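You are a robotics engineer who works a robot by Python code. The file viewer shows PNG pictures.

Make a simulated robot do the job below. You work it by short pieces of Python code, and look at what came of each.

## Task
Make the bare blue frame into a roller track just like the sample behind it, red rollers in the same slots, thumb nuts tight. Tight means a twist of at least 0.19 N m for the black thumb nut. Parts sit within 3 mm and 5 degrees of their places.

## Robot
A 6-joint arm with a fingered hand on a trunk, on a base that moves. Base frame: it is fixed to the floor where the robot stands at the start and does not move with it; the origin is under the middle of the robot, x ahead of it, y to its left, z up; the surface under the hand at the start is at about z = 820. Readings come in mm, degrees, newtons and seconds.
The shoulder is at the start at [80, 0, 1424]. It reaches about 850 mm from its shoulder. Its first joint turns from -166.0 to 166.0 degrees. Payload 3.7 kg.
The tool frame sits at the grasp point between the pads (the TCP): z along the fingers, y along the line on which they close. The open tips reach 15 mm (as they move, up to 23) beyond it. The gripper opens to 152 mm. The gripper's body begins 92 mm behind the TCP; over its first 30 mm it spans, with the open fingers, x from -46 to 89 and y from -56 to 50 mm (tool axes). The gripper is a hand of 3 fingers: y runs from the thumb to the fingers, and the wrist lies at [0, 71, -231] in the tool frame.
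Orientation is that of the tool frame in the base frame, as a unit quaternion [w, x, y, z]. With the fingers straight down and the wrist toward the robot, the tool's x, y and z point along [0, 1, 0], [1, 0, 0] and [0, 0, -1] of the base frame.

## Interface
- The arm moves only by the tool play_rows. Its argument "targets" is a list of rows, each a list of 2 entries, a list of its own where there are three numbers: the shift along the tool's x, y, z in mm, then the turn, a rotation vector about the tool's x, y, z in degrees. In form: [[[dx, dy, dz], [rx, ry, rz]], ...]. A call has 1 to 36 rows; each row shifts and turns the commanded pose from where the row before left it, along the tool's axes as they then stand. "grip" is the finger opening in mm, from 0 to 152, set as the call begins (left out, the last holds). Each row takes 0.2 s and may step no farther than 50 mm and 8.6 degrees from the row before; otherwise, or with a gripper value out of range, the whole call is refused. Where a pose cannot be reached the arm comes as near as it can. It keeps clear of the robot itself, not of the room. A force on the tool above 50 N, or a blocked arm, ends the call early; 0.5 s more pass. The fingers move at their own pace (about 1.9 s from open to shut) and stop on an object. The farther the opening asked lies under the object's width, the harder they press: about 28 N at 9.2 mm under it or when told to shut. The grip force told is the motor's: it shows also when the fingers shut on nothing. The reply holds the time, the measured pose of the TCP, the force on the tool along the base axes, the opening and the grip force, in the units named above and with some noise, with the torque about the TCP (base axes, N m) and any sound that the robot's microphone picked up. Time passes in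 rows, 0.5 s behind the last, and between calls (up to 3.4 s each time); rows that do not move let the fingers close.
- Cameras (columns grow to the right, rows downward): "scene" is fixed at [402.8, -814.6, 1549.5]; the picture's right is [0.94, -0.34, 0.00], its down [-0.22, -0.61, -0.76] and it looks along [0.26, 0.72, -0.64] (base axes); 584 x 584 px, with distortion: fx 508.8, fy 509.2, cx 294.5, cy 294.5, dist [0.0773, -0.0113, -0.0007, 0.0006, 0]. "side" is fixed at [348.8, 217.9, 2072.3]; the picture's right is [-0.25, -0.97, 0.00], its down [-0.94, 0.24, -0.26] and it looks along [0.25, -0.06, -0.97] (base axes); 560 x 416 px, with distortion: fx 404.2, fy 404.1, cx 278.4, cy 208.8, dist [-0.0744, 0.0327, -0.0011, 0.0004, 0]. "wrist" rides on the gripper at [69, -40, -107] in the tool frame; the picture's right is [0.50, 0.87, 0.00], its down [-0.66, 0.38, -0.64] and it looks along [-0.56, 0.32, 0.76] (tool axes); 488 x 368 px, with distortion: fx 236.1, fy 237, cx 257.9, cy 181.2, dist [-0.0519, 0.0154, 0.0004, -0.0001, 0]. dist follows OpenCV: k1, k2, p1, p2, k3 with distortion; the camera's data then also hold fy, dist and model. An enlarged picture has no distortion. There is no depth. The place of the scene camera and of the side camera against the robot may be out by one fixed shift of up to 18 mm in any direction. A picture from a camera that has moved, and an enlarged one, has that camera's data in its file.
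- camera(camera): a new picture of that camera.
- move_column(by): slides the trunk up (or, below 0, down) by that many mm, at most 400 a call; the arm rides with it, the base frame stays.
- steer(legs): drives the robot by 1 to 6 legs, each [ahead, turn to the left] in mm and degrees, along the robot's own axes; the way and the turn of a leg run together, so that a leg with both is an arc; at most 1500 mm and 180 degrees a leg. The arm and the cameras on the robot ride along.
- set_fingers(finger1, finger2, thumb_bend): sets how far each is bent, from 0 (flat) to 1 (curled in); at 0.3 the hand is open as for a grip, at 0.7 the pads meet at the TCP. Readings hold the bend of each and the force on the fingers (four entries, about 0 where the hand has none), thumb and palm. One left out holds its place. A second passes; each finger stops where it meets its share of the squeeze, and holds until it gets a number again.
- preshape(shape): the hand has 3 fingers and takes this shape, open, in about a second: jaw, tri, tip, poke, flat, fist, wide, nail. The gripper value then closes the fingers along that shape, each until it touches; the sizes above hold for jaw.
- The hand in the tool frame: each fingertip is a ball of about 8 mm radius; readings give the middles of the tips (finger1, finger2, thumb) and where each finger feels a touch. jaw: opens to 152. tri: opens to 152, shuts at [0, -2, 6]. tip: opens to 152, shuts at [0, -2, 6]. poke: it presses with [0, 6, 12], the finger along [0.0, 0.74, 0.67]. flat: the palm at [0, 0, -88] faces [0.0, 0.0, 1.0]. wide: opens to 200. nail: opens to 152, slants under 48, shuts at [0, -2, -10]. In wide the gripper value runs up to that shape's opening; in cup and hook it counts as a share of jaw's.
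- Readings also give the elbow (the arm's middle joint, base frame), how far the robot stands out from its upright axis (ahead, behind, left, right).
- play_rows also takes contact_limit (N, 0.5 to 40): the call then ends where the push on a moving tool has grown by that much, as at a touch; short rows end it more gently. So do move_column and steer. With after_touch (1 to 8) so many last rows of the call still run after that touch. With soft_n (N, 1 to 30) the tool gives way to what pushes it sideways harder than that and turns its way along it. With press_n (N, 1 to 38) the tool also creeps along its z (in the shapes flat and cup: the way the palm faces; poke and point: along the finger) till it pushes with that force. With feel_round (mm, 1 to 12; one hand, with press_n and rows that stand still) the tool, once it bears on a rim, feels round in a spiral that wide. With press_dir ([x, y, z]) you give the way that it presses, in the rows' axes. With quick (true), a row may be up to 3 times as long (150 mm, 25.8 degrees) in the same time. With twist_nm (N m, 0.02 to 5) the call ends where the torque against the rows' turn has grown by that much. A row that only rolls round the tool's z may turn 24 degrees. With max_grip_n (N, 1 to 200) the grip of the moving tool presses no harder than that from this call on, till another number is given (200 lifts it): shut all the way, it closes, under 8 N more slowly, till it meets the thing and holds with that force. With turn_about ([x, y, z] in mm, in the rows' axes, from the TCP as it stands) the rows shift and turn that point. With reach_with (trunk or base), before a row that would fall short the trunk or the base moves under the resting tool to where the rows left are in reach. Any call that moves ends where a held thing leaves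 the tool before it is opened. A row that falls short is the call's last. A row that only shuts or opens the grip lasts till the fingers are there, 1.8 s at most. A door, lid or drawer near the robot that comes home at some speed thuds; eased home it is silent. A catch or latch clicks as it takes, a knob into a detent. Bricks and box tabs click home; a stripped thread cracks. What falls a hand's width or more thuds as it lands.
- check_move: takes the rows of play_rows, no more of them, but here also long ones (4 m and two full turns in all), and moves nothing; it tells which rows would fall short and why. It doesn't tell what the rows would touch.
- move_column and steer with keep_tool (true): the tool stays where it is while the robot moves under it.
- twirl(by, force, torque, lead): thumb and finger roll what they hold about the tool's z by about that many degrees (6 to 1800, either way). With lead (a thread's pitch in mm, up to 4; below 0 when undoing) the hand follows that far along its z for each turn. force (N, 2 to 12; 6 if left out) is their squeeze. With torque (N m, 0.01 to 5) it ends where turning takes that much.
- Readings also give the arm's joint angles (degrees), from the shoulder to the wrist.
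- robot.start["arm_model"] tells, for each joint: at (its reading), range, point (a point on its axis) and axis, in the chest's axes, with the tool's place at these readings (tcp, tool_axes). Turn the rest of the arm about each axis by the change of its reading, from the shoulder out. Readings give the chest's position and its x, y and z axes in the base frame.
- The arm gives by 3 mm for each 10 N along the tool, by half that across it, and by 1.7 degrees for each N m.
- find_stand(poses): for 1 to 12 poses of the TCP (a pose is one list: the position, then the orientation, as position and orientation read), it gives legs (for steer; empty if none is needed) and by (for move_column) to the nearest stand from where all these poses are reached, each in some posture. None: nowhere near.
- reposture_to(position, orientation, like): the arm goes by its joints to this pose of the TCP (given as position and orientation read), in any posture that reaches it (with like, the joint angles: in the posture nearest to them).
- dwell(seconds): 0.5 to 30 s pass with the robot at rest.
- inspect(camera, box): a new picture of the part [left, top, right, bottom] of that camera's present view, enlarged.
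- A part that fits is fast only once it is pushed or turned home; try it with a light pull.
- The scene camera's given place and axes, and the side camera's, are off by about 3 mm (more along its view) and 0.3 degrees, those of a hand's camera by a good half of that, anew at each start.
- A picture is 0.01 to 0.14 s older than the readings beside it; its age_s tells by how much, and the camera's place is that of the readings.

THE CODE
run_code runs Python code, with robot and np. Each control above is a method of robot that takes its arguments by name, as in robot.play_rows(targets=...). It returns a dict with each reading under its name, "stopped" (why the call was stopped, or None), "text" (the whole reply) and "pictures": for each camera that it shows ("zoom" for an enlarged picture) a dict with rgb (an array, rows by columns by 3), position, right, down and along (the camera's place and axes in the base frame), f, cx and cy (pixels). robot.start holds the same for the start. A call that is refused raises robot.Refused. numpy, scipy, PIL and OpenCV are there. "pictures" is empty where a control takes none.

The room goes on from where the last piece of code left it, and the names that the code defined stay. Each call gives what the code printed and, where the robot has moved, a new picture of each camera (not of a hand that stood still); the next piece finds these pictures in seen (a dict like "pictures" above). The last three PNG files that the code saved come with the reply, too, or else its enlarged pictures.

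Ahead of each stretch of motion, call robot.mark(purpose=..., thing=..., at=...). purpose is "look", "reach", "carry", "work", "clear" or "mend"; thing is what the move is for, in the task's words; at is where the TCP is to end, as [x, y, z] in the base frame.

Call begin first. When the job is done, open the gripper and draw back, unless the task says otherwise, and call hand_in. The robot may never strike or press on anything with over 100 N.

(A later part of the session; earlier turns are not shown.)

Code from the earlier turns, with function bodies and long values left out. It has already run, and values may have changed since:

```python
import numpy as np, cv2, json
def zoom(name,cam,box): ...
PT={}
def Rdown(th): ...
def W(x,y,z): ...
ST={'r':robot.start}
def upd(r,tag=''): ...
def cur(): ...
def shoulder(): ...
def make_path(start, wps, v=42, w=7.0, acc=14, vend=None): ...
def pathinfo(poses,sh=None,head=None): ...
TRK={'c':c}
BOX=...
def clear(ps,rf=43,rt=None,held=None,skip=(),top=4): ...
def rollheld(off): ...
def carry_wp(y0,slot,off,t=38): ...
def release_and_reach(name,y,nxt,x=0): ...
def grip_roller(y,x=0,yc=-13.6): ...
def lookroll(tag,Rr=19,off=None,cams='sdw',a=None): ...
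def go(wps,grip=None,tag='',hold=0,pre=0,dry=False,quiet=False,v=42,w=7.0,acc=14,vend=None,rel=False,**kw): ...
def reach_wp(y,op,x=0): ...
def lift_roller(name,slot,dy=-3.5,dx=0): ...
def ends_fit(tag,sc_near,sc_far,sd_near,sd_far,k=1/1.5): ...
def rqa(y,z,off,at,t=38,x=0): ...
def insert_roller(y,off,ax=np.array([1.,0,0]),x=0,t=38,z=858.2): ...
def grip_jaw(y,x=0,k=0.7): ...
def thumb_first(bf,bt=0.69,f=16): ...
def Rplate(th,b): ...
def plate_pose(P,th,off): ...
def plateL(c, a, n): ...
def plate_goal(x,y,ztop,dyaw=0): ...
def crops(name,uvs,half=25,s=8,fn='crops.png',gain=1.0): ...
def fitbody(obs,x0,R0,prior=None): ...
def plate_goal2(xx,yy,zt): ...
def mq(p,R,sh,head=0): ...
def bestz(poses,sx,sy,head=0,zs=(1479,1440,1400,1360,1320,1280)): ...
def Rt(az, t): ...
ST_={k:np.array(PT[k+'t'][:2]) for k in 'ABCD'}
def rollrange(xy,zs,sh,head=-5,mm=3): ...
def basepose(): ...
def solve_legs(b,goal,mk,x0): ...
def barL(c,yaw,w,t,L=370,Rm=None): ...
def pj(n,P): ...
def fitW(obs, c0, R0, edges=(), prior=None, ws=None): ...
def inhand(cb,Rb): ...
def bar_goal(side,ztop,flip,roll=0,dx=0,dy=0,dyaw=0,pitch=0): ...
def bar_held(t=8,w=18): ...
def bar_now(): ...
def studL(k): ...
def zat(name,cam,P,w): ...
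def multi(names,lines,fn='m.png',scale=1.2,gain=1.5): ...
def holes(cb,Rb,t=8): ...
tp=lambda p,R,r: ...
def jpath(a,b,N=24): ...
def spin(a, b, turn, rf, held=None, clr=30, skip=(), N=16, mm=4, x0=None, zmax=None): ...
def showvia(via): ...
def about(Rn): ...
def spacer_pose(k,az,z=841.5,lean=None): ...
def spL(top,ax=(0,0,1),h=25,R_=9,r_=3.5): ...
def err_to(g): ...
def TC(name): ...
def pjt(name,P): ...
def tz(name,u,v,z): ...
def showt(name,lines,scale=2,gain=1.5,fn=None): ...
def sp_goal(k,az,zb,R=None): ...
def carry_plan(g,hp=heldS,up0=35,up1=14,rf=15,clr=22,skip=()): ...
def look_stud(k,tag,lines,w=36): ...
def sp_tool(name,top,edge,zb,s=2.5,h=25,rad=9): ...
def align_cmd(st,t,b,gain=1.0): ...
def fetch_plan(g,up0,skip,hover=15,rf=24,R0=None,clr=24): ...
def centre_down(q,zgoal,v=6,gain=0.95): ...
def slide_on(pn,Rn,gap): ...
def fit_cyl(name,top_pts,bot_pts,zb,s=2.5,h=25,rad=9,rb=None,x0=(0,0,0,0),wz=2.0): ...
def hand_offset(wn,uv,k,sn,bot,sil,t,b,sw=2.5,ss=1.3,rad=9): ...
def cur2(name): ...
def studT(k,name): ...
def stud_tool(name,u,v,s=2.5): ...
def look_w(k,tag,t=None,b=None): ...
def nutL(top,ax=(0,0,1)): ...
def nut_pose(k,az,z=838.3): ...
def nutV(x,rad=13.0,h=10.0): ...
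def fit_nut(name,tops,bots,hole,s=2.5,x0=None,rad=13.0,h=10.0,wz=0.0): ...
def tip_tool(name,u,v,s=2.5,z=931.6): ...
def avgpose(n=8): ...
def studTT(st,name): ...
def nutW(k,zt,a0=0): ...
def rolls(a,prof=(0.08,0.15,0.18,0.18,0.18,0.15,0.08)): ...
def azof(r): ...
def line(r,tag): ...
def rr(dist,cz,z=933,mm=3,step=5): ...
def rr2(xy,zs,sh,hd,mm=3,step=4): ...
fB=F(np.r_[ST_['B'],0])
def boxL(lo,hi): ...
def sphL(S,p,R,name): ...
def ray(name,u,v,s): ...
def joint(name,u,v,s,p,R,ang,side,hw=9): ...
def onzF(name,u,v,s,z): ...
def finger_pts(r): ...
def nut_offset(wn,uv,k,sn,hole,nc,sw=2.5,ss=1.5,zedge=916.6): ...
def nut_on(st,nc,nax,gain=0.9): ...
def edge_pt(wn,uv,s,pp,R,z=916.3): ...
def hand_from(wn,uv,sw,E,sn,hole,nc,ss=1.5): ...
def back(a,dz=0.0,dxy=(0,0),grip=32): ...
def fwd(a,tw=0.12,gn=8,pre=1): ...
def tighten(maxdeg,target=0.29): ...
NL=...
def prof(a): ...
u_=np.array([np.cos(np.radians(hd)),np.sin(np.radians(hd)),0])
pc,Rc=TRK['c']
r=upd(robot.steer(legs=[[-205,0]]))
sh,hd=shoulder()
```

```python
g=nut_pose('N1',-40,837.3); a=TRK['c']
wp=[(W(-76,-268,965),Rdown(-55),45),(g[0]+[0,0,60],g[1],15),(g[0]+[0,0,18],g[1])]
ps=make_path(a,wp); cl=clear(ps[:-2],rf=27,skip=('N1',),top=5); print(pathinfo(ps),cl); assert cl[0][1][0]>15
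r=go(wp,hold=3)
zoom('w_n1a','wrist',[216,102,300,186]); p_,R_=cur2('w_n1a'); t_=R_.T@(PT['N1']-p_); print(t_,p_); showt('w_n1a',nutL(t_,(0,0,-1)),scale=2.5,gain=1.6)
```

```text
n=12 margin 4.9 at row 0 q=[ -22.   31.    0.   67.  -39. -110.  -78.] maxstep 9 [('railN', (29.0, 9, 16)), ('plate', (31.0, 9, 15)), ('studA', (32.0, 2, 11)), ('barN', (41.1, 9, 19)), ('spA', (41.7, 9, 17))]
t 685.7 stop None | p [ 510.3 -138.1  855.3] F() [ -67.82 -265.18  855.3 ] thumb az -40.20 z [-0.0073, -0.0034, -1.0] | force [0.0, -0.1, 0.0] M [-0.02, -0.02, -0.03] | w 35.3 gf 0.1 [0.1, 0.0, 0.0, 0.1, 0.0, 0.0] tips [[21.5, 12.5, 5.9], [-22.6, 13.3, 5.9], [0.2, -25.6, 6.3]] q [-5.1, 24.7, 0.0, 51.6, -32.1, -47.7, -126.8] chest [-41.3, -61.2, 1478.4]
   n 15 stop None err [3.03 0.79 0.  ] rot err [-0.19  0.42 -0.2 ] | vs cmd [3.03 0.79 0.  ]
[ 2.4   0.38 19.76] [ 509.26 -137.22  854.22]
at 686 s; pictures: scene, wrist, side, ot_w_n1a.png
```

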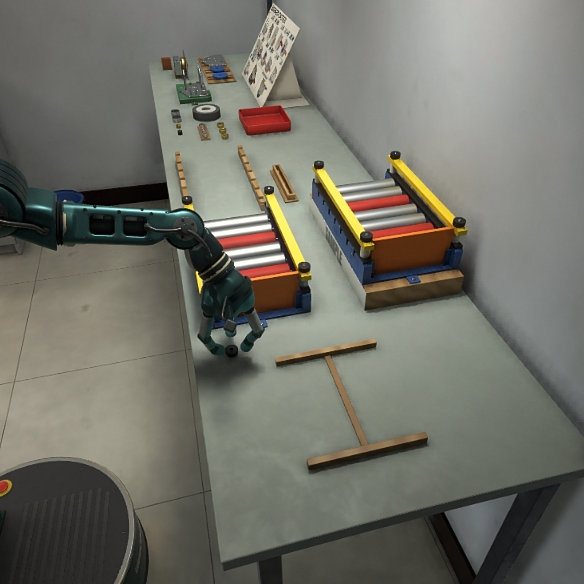

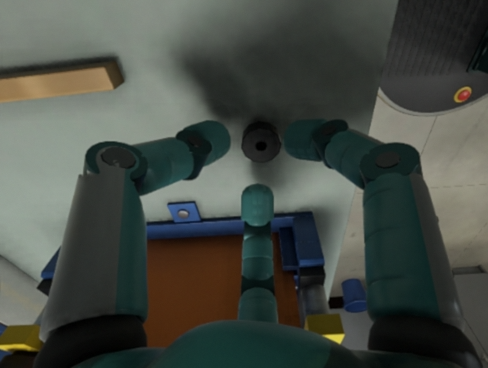

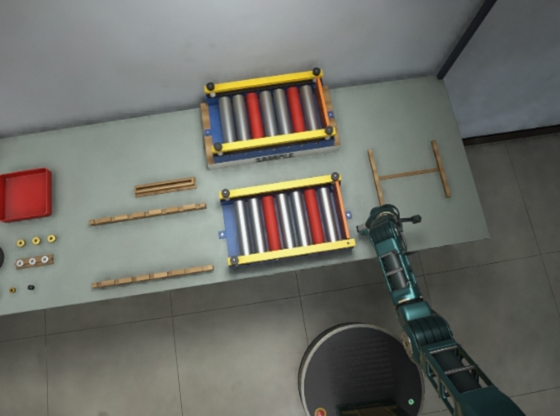

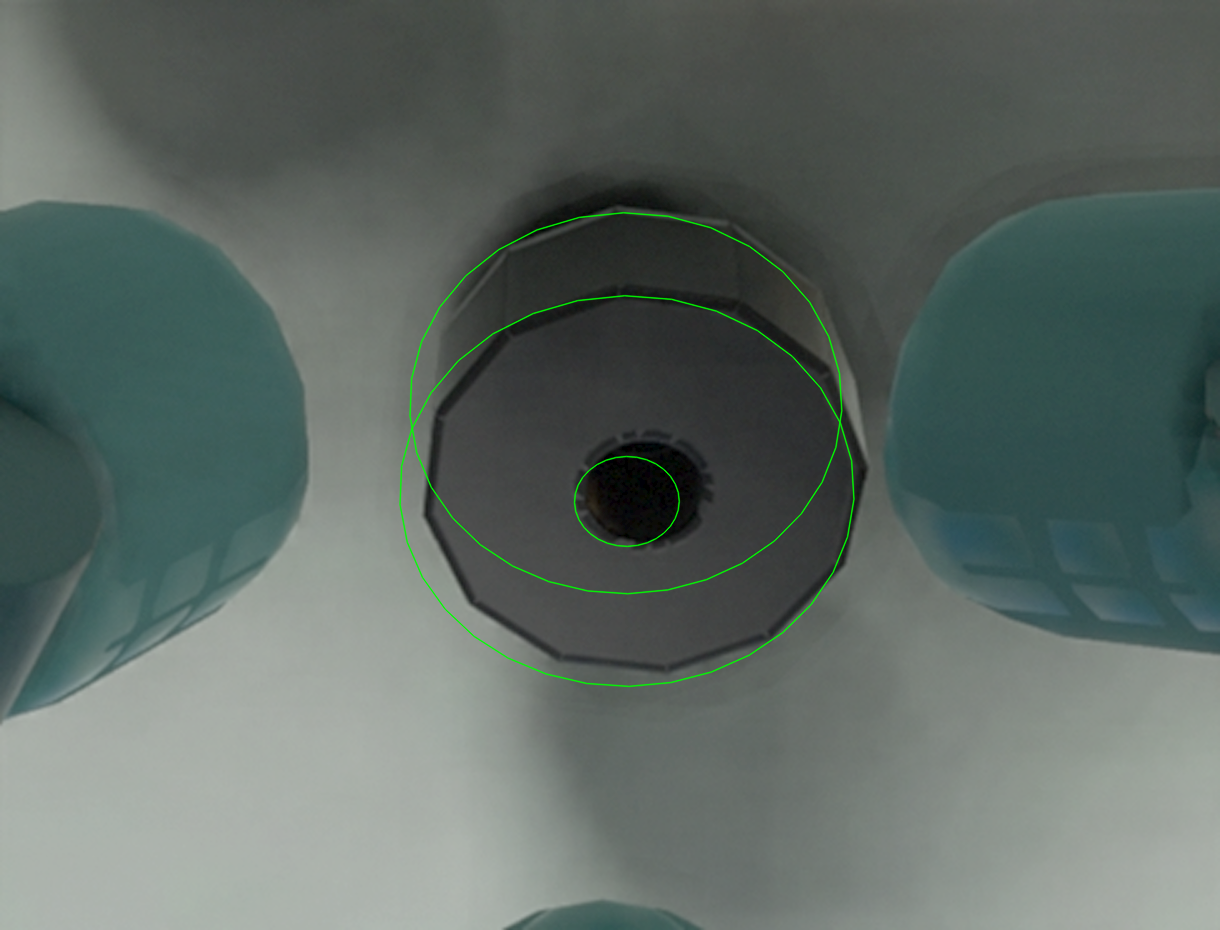

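```python
q_=tz('w_n1a',(645+.5)/2.5-.5,(492+.5)/2.5-.5,21.3); print(q_)
pc,Rc=TRK['c']; d=Rc@np.array([q_[0],q_[1],0])*0.9
r=go([(pc+d+[0,0,-5],Rc,2),(pc+d+[0,0,-17.8],Rc)],v=7,acc=5,hold=1)
zoom('w_n1b','wrist',[222,112,298,188]); print(cur2('w_n1b')[0]); showt('w_n1b',nutL([0,0,3.2],(0,0,-1)),scale=2,gain=1.8)
```

```text
[ 2.67  1.48 21.3 ]
t 687.0 stop None | p [ 505.8 -139.2  836.5] F() [ -72.2  -266.69  836.5 ] thumb az -40.20 z [-0.0081, -0.0016, -1.0] | force [-0.5, -0.8, 0.4] M [-0.01, -0.02, -0.01] | w 35.3 gf 0.0 [0.0, 0.2, 0.0, 0.0, 0.0, 0.0] tips [[21.5, 12.5, 5.9], [-22.6, 13.3, 5.9], [0.2, -25.6, 6.3]] q [-4.8, 25.8, 0.0, 44.9, -35.0, -43.0, -122.8] chest [-41.2, -61.2, 1478.4]
   n 5 stop None err [ 1.09  0.68 -1.  ] rot err [-0.09  0.46 -0.2 ] | vs cmd [ 1.09  0.68 -1.  ]
[ 505.32 -137.9   835.2 ]
at 687 s; pictures: scene, wrist, side, ot_w_n1b.png
```

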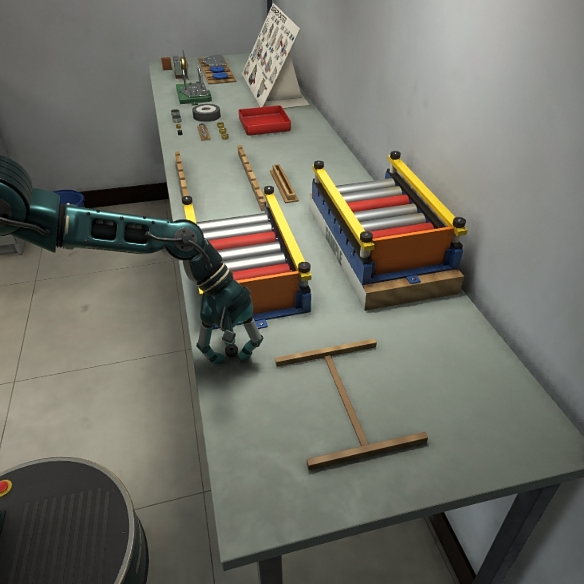

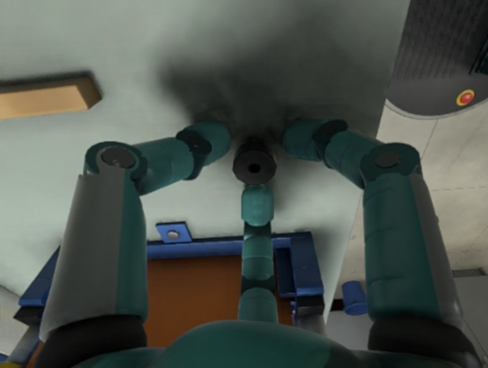

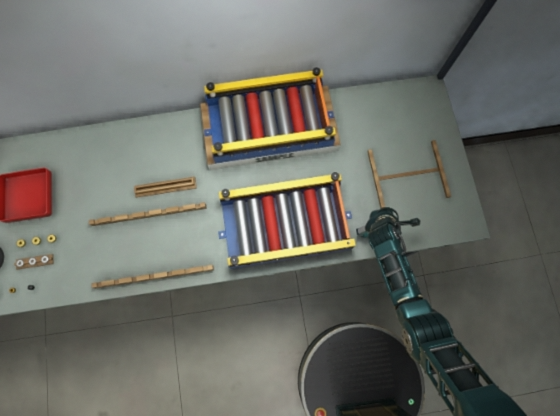

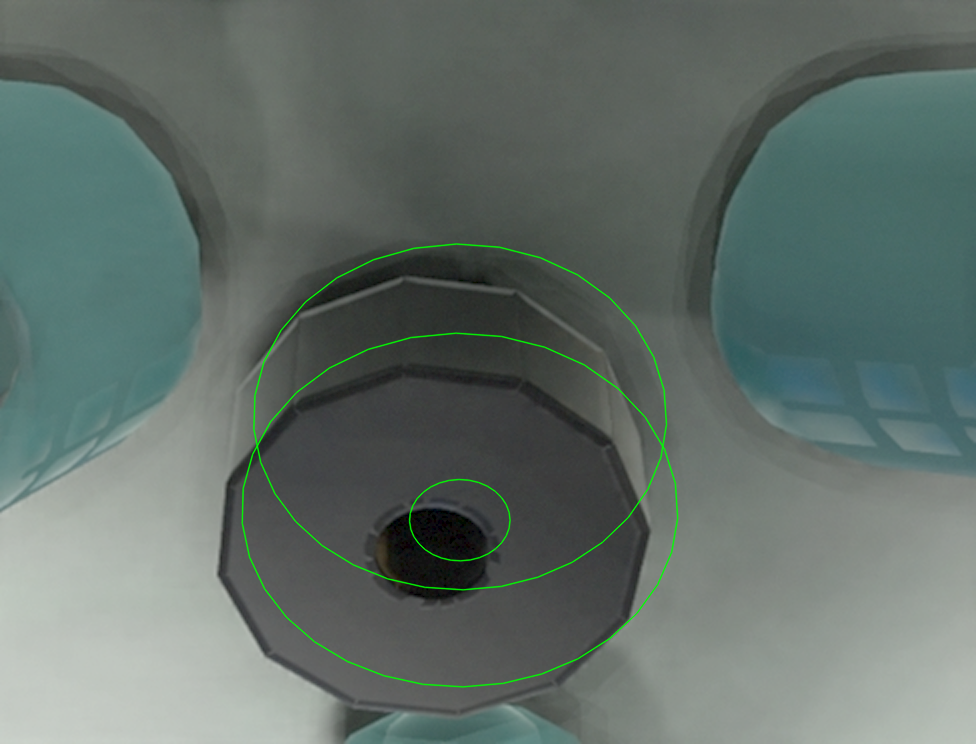

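```python
import inspect as _i
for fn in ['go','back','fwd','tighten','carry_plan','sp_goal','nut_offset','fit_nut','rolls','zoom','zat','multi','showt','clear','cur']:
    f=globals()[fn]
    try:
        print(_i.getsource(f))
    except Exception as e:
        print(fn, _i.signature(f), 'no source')
print(cur()); print(TRK['c'])
zoom('w_n1c','wrist',[222,112,298,188]); showt('w_n1c',scale=2,gain=2)
```

```text
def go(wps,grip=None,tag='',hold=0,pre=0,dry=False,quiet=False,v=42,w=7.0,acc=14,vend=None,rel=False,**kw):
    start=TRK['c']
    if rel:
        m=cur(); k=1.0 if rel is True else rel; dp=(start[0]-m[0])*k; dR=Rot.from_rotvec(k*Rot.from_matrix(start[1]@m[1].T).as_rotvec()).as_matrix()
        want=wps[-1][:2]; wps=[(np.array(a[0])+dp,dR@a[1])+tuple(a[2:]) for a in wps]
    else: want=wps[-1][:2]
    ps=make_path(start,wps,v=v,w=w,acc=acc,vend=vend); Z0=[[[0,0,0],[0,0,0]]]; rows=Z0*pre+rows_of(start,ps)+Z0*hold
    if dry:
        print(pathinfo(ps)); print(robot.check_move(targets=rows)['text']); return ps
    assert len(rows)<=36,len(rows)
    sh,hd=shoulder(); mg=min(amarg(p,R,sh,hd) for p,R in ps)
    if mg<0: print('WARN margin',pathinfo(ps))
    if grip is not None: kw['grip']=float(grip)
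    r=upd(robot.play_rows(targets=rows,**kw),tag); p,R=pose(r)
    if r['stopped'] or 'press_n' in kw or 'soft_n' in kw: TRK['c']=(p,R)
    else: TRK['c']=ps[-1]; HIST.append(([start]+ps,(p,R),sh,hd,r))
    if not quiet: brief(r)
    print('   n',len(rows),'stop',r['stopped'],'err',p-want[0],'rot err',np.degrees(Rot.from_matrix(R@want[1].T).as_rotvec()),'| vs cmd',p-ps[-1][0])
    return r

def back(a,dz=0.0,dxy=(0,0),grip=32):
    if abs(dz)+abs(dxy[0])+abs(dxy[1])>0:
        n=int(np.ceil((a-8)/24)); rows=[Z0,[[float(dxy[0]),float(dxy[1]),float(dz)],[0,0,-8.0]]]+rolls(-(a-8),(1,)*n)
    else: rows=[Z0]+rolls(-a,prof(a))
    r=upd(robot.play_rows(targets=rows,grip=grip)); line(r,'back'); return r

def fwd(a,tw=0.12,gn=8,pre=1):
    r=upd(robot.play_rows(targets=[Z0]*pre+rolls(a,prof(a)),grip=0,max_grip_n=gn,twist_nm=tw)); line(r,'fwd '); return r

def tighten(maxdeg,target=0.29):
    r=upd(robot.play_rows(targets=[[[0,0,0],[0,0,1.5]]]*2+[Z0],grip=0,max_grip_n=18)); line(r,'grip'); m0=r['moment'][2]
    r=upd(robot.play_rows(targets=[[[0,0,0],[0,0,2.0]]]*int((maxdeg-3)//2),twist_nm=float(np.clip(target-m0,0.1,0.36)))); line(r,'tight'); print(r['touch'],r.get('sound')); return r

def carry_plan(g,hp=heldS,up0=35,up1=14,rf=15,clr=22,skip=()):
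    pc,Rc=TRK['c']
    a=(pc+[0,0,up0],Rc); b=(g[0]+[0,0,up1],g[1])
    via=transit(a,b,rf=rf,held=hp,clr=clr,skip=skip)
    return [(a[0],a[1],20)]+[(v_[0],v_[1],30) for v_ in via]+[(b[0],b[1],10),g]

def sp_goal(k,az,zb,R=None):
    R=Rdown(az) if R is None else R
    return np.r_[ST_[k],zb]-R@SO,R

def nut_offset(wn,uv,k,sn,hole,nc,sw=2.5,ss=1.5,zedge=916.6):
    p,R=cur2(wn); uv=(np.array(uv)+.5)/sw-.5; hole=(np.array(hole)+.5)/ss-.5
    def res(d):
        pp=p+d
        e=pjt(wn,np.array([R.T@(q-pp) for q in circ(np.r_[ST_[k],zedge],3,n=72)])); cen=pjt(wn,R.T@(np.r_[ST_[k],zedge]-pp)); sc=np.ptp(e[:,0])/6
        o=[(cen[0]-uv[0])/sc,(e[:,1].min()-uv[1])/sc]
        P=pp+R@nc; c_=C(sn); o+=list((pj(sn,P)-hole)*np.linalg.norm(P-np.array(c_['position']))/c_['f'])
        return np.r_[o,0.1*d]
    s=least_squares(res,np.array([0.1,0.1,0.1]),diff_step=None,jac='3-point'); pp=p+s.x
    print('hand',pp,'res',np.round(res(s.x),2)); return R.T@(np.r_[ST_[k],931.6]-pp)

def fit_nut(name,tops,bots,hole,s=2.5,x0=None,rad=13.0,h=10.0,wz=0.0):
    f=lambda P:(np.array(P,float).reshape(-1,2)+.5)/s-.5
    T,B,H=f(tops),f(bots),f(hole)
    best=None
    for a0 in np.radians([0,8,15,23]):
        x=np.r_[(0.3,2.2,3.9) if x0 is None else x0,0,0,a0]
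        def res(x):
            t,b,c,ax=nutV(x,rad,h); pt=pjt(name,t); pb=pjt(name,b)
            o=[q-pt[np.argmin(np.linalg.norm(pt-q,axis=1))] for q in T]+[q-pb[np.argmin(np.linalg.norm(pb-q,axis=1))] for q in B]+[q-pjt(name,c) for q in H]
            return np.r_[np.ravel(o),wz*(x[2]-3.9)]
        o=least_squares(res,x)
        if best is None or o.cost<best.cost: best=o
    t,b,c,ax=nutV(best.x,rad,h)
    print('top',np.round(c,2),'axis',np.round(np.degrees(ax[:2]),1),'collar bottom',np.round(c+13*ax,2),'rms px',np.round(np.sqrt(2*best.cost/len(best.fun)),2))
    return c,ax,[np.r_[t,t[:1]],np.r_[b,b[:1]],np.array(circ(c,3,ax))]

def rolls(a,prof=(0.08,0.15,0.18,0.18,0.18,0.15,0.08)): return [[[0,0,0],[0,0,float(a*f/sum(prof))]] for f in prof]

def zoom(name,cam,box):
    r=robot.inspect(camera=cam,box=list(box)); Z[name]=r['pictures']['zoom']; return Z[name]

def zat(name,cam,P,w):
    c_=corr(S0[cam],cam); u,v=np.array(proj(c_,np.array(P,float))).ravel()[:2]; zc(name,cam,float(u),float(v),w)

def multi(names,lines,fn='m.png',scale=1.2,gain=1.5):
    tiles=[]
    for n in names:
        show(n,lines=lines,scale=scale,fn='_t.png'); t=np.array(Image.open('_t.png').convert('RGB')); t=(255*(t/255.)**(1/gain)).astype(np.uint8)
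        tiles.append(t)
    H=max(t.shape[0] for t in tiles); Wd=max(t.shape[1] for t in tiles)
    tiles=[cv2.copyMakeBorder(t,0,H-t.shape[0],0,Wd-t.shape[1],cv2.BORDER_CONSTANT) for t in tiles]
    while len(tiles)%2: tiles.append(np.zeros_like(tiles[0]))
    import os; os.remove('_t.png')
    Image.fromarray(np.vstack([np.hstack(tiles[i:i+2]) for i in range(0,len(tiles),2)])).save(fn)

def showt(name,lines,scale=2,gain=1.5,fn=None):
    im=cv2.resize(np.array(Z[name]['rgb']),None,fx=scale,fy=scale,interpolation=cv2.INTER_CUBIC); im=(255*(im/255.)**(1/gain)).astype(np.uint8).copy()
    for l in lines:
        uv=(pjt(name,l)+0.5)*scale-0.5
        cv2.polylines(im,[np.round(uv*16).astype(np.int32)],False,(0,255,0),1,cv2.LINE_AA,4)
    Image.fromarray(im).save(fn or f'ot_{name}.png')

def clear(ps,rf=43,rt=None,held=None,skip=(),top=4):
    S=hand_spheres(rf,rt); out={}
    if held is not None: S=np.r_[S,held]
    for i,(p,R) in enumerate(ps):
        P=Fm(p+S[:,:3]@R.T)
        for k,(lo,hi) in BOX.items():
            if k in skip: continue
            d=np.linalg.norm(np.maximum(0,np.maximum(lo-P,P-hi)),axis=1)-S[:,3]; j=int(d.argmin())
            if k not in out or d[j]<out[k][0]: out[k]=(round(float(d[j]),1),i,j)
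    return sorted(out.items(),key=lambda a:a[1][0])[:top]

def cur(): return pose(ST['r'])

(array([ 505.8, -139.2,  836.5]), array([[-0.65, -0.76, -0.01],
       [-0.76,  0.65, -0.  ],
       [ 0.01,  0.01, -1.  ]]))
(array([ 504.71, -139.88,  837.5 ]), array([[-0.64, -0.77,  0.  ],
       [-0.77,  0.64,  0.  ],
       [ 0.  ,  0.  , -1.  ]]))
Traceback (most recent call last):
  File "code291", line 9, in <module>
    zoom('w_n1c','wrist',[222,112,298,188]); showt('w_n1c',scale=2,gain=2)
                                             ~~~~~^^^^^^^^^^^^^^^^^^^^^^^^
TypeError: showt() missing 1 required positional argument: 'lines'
at 687 s; pictures: 890_zoom.png
```

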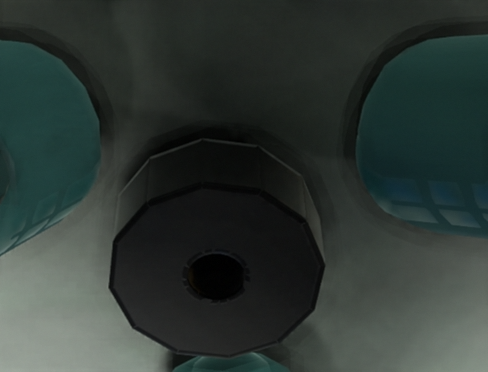

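```python
s=1.0
tops=[(112,246),(110,286),(133,326),(298,345),(321,308),(324,265),(304,223),(258,194),(204,188),(151,204)]
bots=[(150,155),(203,139),(257,146),(302,174)]
nc,nax,NL=fit_nut('w_n1c',tops,bots,[(216,276)],s=1.0,x0=(-2,-0.7,2),wz=0.3)
showt('w_n1c',NL,scale=2,gain=2)
p,R=cur2('w_n1c'); print(p, p+R@nc)
print(ST['r']['text'])
```

```text
top [-1.53 -0.6   1.12] axis [2.  0.3] collar bottom [-1.08 -0.53 14.12] rms px 3.35
[ 505.32 -137.9   835.2 ] [ 506.77 -137.13  834.06]
time_s: 687.0
position: [505.8, -139.2, 836.5]
orientation: [-0.004, -0.421, 0.907, 0.001]
ft_force: [-0.5, -0.8, 0.4]
moment: [-0.01, -0.02, -0.01]
gripper_width: 35.3
finger_force: 0.0
shape: tip
bend: [0.61, 0.6, 0.61]
finger forces: [0.0, 0.2, 0.0, 0.0, 0.0, 0.0]
fingertips: [[21.5, 12.5, 5.9], [-22.6, 13.3, 5.9], [0.2, -25.6, 6.3]]
joint angles: [-4.8, 25.8, 0.0, 44.9, -35.0, -43.0, -122.8]
elbow: [219.5, -82.8, 1186.1]
joints allow a turn about the tool's z of: [30.0, -20.0]
trunk travel left (down, up): [-839.0, 1.0]
robot x, y, heading: [-38.3, -64.0, -7.9]
stands out: [617.0, 268.0, 304.0, 304.0]
chest position: [-41.2, -61.2, 1478.4]
chest axes: [[0.9907, -0.1362, 0.0], [0.1362, 0.9907, 0.0], [0.0, 0.0, 1.0]]
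at 687 s; pictures: ot_w_n1c.png
```

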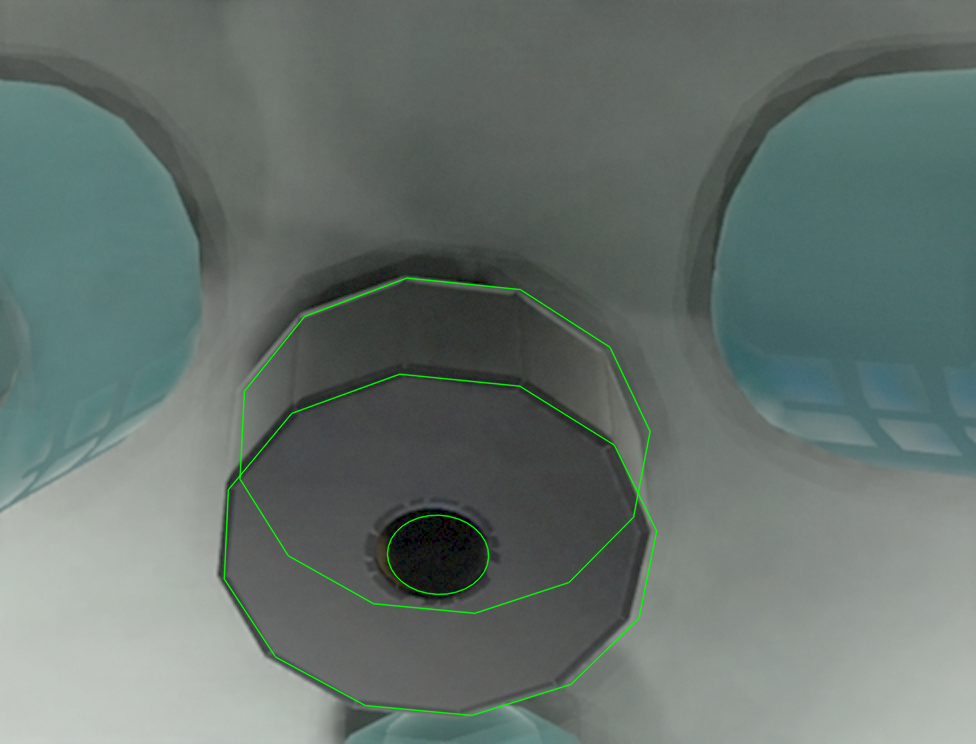

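```python
pc,Rc=TRK['c']
tg=pc+Rc@np.array([-1.7,-0.6,-0.5])
robot.mark(purpose='reach',thing='black thumb nut',at=[float(a) for a in tg])
r=go([(tg,Rc)],grip=15,max_grip_n=7,hold=4)
print(r['text'])
zoom('w_n1d','wrist',[222,112,298,188]); showt('w_n1d',[],scale=2.5,gain=2)
```

```text
t 688.1 stop None | p [ 507.5 -138.9  837.9] F() [ -70.53 -266.24  837.9 ] thumb az -40.20 z [-0.0073, -0.0034, -1.0] | force [-0.9, -0.3, -0.3] M [-0.04, 0.0, 0.02] | w 22.8 gf 4.8 [3.8, 4.5, 0.1, 0.0, 3.7, 0.1] tips [[15.9, 9.3, 5.7], [-15.7, 9.2, 5.6], [-0.4, -17.8, 5.1]] q [-5.0, 26.3, 0.0, 44.3, -35.1, -43.0, -122.5] chest [-41.1, -61.2, 1478.4]
   n 5 stop None err [ 1.24  0.06 -0.1 ] rot err [-0.19  0.42 -0.2 ] | vs cmd [ 1.24  0.06 -0.1 ]
time_s: 688.1
position: [507.5, -138.9, 837.9]
orientation: [-0.004, -0.421, 0.907, 0.0]
ft_force: [-0.9, -0.3, -0.3]
mean force: [0.05, -0.02, 0.06]
moment: [-0.04, 0.0, 0.02]
gripper_width: 22.8
finger_force: 4.8
shape: tip
bend: [0.65, 0.65, 0.64]
finger forces: [3.8, 4.5, 0.1, 0.0, 3.7, 0.1]
fingertips: [[15.9, 9.3, 5.7], [-15.7, 9.2, 5.6], [-0.4, -17.8, 5.1]]
touch: [[10.2, 7.7, 5.6], [-11.1, 6.5, 6.3], [-1.3, -12.2, 5.5]]
joint angles: [-5.0, 26.3, 0.0, 44.3, -35.1, -43.0, -122.5]
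elbow: [218.6, -80.9, 1187.2]
joints allow a turn about the tool's z of: [30.0, -20.0]
trunk travel left (down, up): [-839.0, 1.0]
robot x, y, heading: [-38.3, -64.0, -7.9]
stands out: [615.0, 268.0, 304.0, 304.0]
chest position: [-41.1, -61.2, 1478.4]
chest axes: [[0.9907, -0.1362, -0.0001], [0.1362, 0.9907, 0.0], [0.0001, 0.0, 1.0]]
at 688 s; pictures: scene, wrist, side, ot_w_n1d.png
```

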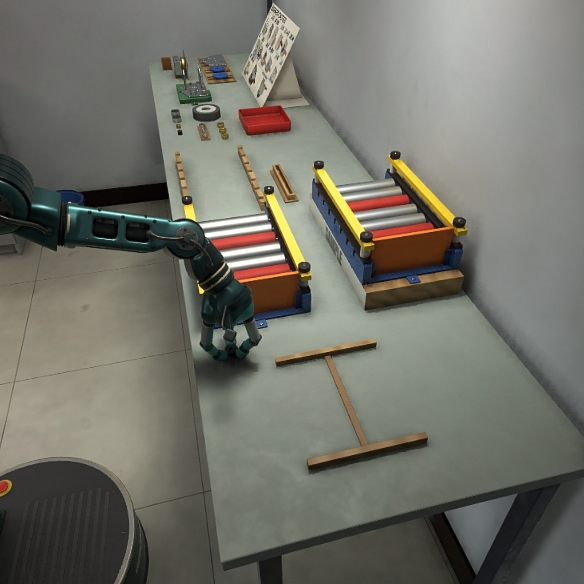

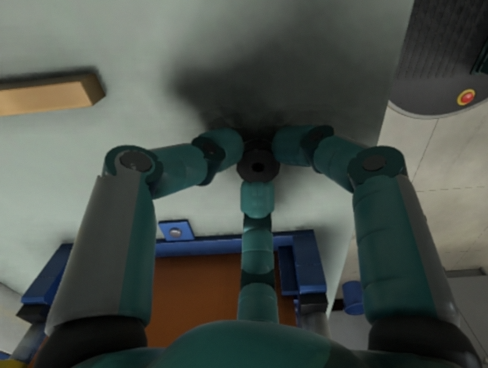

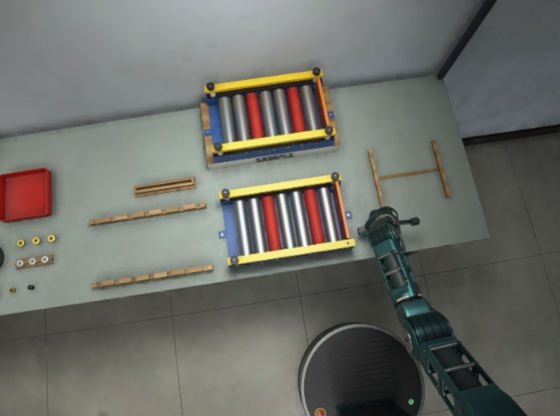

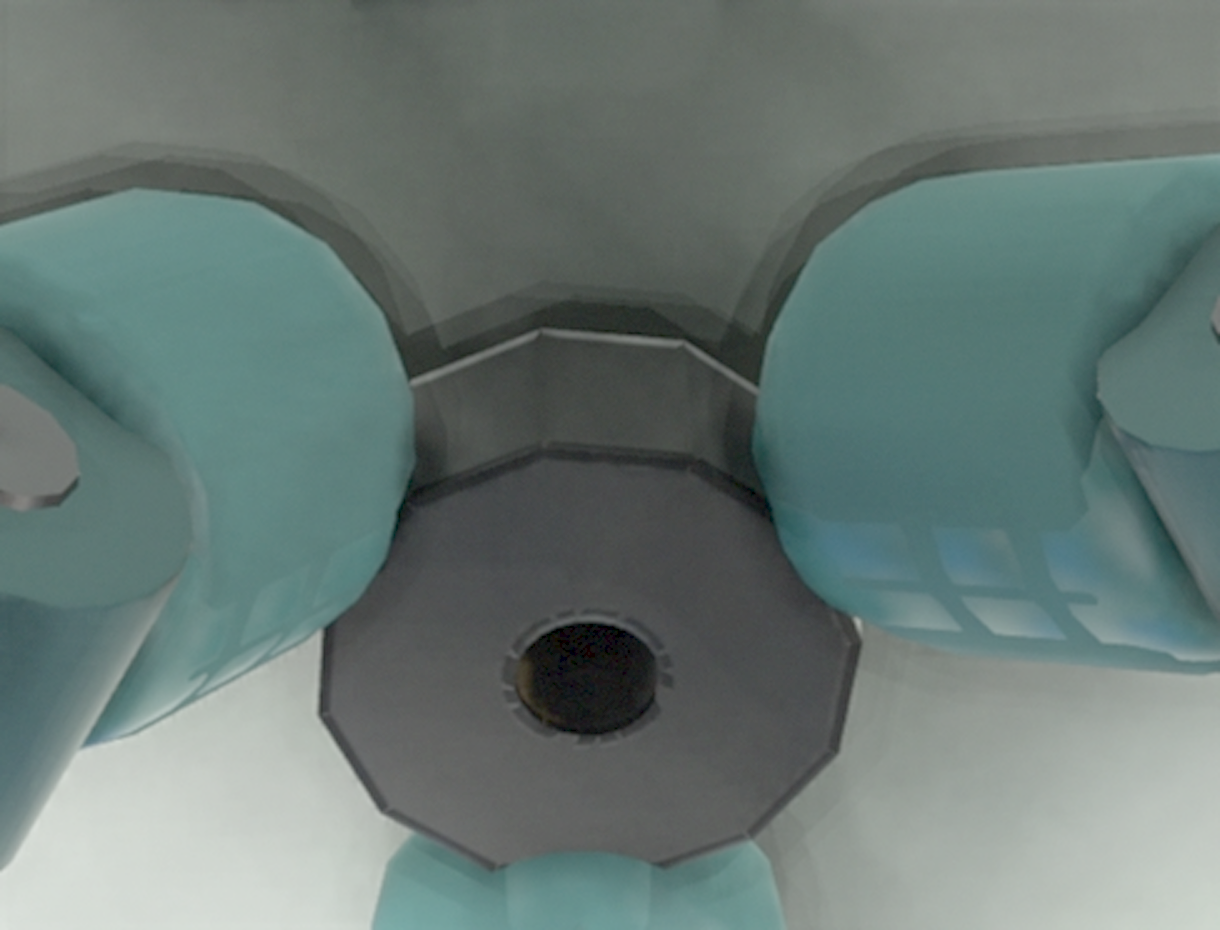

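```python
tops=[(325,627),(321,714),(385,812),(497,868),(665,867),(752,836),(838,750),(860,640),(692,461),(545,447)]
bots=[(541,329),(684,343)]
nc,nax,NL=fit_nut('w_n1d',tops,bots,[(586,678)],x0=(0,0,3),wz=0.5)
showt('w_n1d',NL,scale=2.5,gain=2)
SO=nc+13*np.array([0,0,1.]); print(SO)
heldN=[[SO[0],SO[1],8.5,13]]
g=sp_goal('A',-7,931.6+9); wp=carry_plan(g,hp=heldN,up0=36,up1=14,rf=19,clr=26,skip=('N1',))
wp=[(TRK['c'][0]+[0,0,14],TRK['c'][1],5,8)]+wp
for w_ in wp: print(np.round(w_[0],1),w_[2:])
ps=go(wp,dry=True); print(len(ps)); print(clear(ps,rf=19,held=heldN,skip=('N1',),top=6))
```

```text
top [0.21 0.81 1.24] axis [ 2. -2.] collar bottom [ 0.65  0.35 14.22] rms px 3.14
[ 0.21  0.81 14.24]
[ 506.3 -139.   852. ] (5, 8)
[ 506.3 -139.   874. ] (20,)
[ 507.9 -135.8  885.3] (30,)
[ 508.9 -132.2  897.2] (30,)
[ 509.4 -127.8  908.9] (30,)
[ 509.1 -122.6  919.8] (30,)
[ 508.2 -116.2  929.4] (30,)
[ 506.9 -108.9  937.5] (30,)
[ 505.1 -100.8  944.8] (30,)
[503.2 -92.4 952.1] (30,)
[501.  -83.8 960. ] (30,)
[498.6 -75.1 968.5] (30,)
[495.8 -65.9 975.6] (30,)
[492.7 -55.3 978.4] (30,)
[487.3 -35.5 968.8] (10,)
[487.3 -35.5 954.8] ()
n=9 margin 6.4 at row 7 q=[ -15.   15.    0.   91.  -10.  -67. -166.] maxstep 11
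every row is in reach
fingertips at the last pose, as now bent (base frame): [[478.0, -51.0, 948.0], [482.0, -19.0, 948.0], [507.0, -39.0, 949.0]]
9
[('studA', (1.3, 8, 41)), ('table', (2.7, 0, 41)), ('railN', (16.8, 8, 41)), ('plate', (17.8, 8, 41)), ('wallN', (27.9, 0, 15)), ('spA', (28.8, 8, 41))]
at 688 s; pictures: scene, wrist, side, ot_w_n1d.png
```

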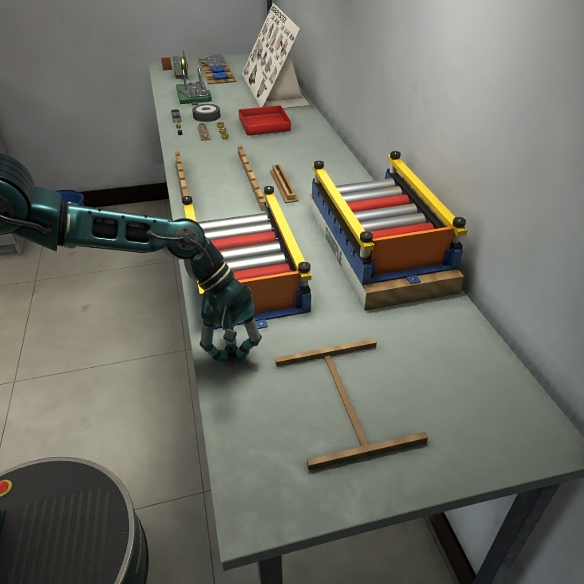

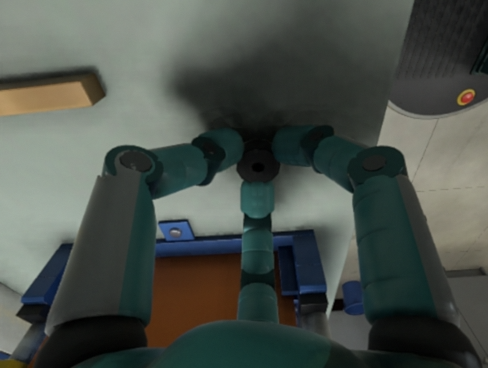

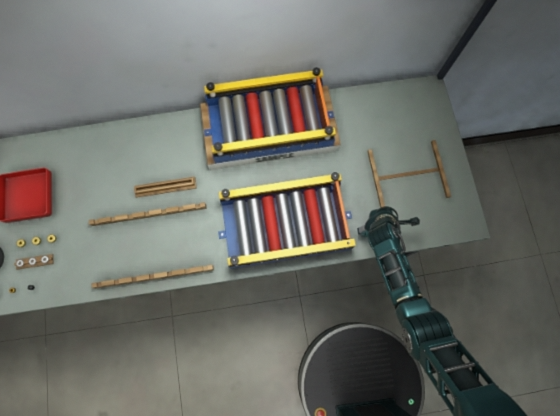

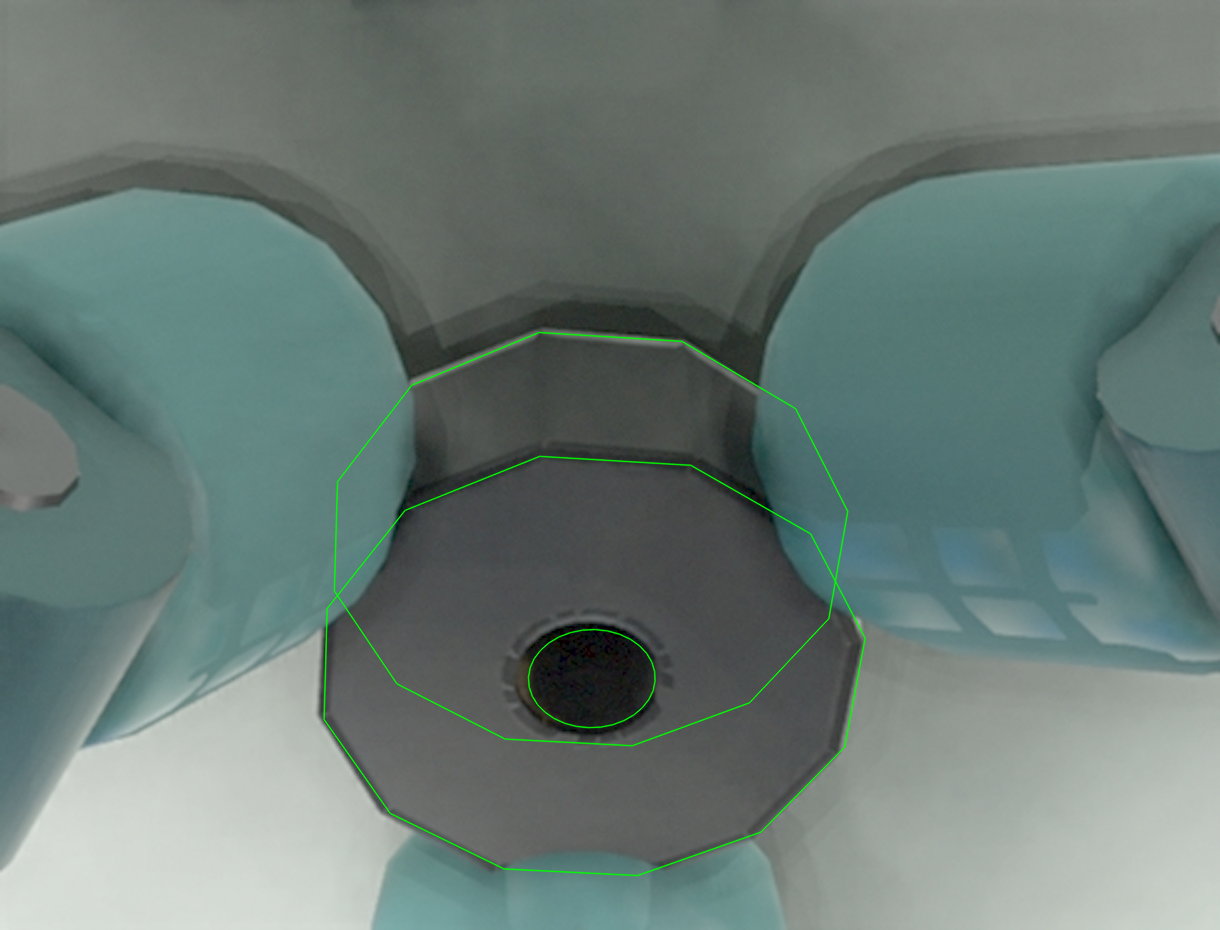

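```python
SO=np.array([0.3,0.4,15.0])
g=sp_goal('A',-7,931.6+9); wp=carry_plan(g,hp=heldN,up0=36,up1=14,rf=19,clr=26,skip=('N1',))
wp=[(TRK['c'][0]+[0,0,14],TRK['c'][1],5,8)]+wp
robot.mark(purpose='carry',thing='black thumb nut',at=[float(a) for a in g[0]])
r=go(wp,hold=5)
zoom('w_a1','wrist',[222,112,298,188]); showt('w_a1',[],scale=2.5,gain=2)
zat('sc_a1','scene',np.r_[ST_['A'],938],24); zat('sd_a1','side',np.r_[ST_['A'],938],24)
multi(['sc_a1','sd_a1'],[],scale=1.5,gain=2,fn='m1.png')
```

```text
t 691.4 stop None | p [488.4 -36.1 954.7] F() [ -98.94 -165.61  954.7 ] thumb az -7.06 z [-0.0012, 0.0043, -1.0] | force [0.4, 0.0, -0.1] M [-0.02, -0.01, -0.03] | w 22.8 gf 7.0 [4.9, 5.9, 0.0, 0.0, 5.1, 0.0] tips [[16.4, 8.5, 4.5], [-15.7, 9.2, 5.6], [-0.4, -17.8, 5.1]] q [-14.6, 14.6, 0.0, 89.4, -9.7, -65.2, -165.1] chest [-41.1, -61.0, 1478.4]
   n 14 stop None err [ 1.54 -0.74 -0.9 ] rot err [ 0.25  0.07 -0.06] | vs cmd [ 1.54 -0.74 -0.9 ]
at 691 s; pictures: scene, wrist, side, ot_w_a1.png, m1.png
```

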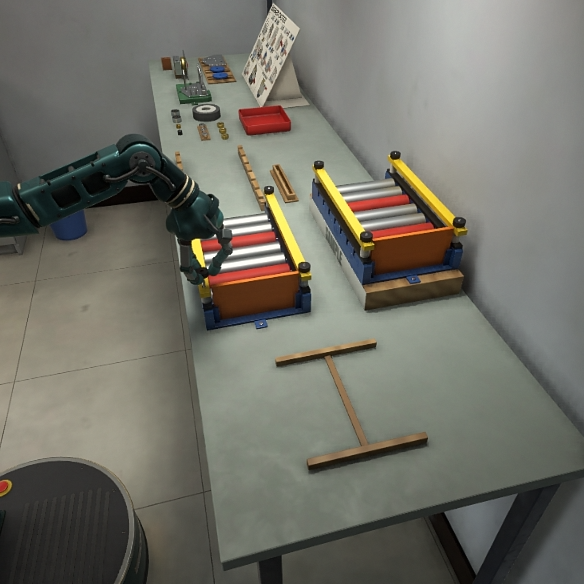

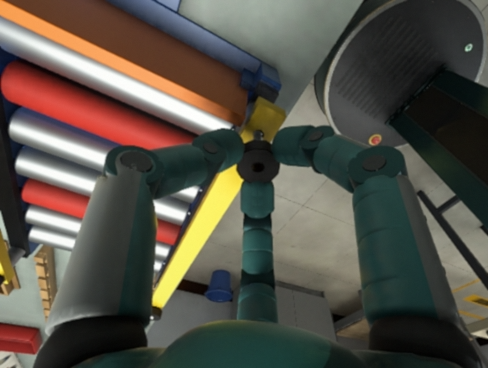

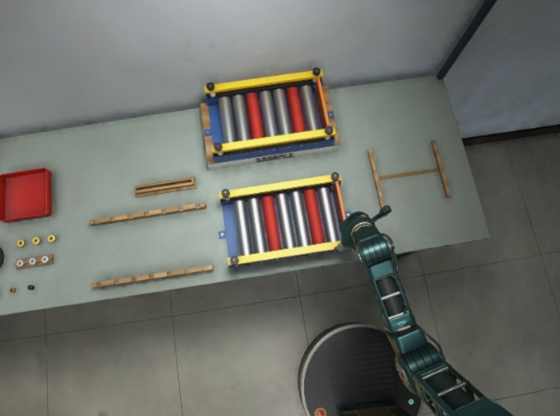

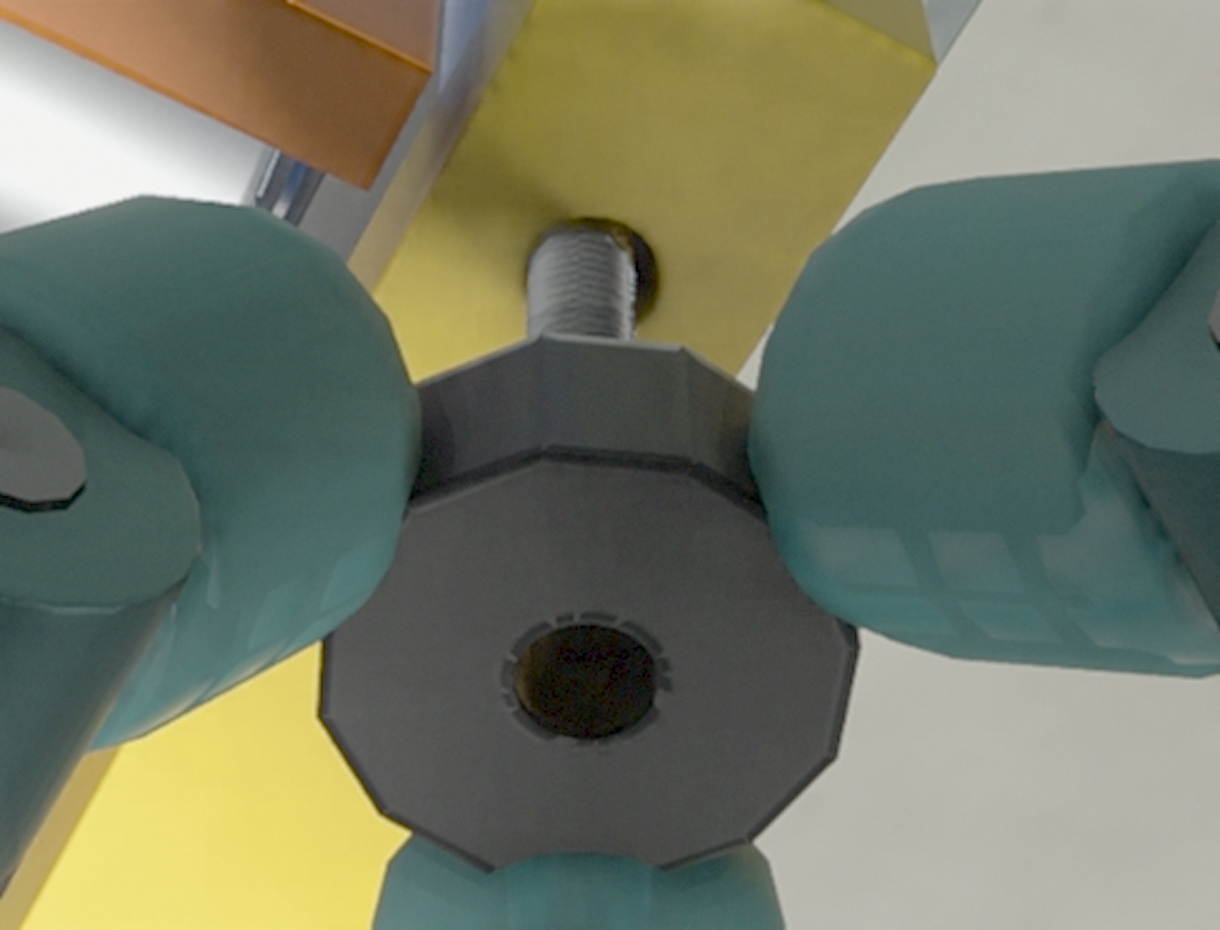

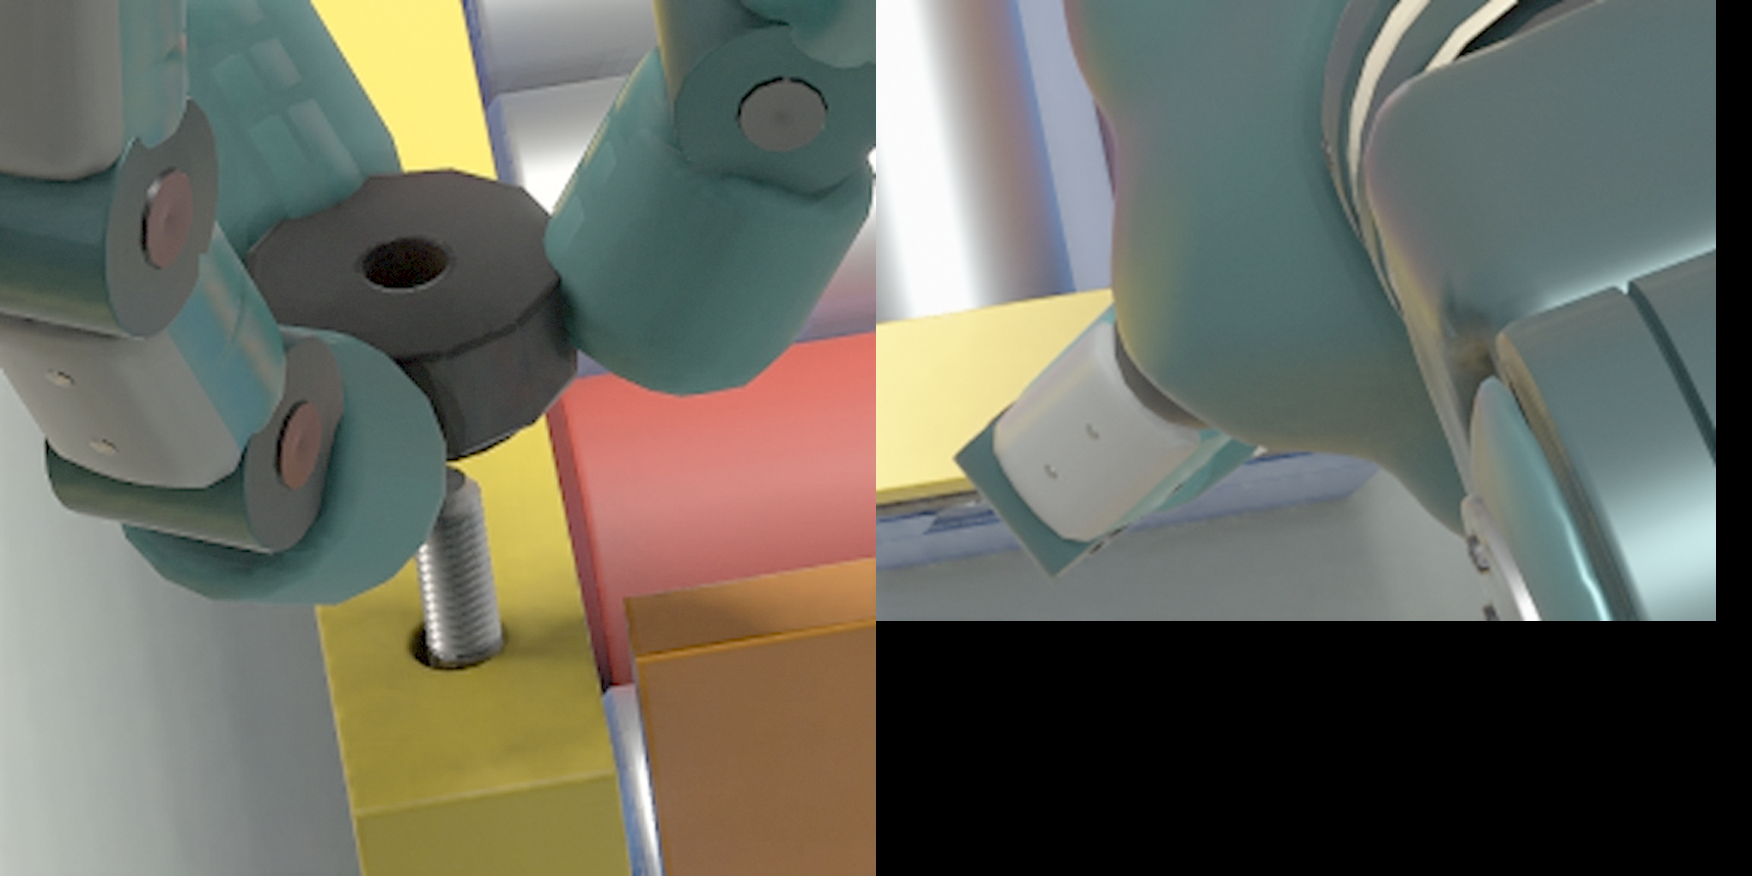

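```python
tops=[(325,635),(321,714),(384,812),(494,870),(667,868),(750,841),(836,756),(859,642),(692,463),(545,449)]
bots=[(541,334),(683,347)]
nc,nax,NL=fit_nut('w_a1',tops,bots,[(586,682)],x0=(0,0,3),wz=1)
st=nut_offset('w_a1',(582,228),'A','sc_a1',(405,264),nc)
print('stud tip in tool',st,'collar',nc+13*nax, 'd',st[:2]-(nc+13*nax)[:2],'gap',st[2]-(nc+13*nax)[2])
p,R=cur2('w_a1'); print(p)
multi(['sc_a1'],studL('A') if callable(studL) else [],scale=1.5,gain=2,fn='m1.png')
```

```text
top [-0.21  1.02  1.63] axis [ 1.8 -1.9] collar bottom [ 0.2   0.59 14.62] rms px 3.69
hand [486.95 -35.27 955.58] res [ 0.2   0.17 -0.26 -0.04  0.1  -0.13  0.18]
stud tip in tool [ 0.42  0.45 23.98] collar [ 0.2   0.59 14.62] d [ 0.22 -0.14] gap 9.363781029463826
[485.91 -33.93 953.75]
at 691 s; pictures: m1.png
```

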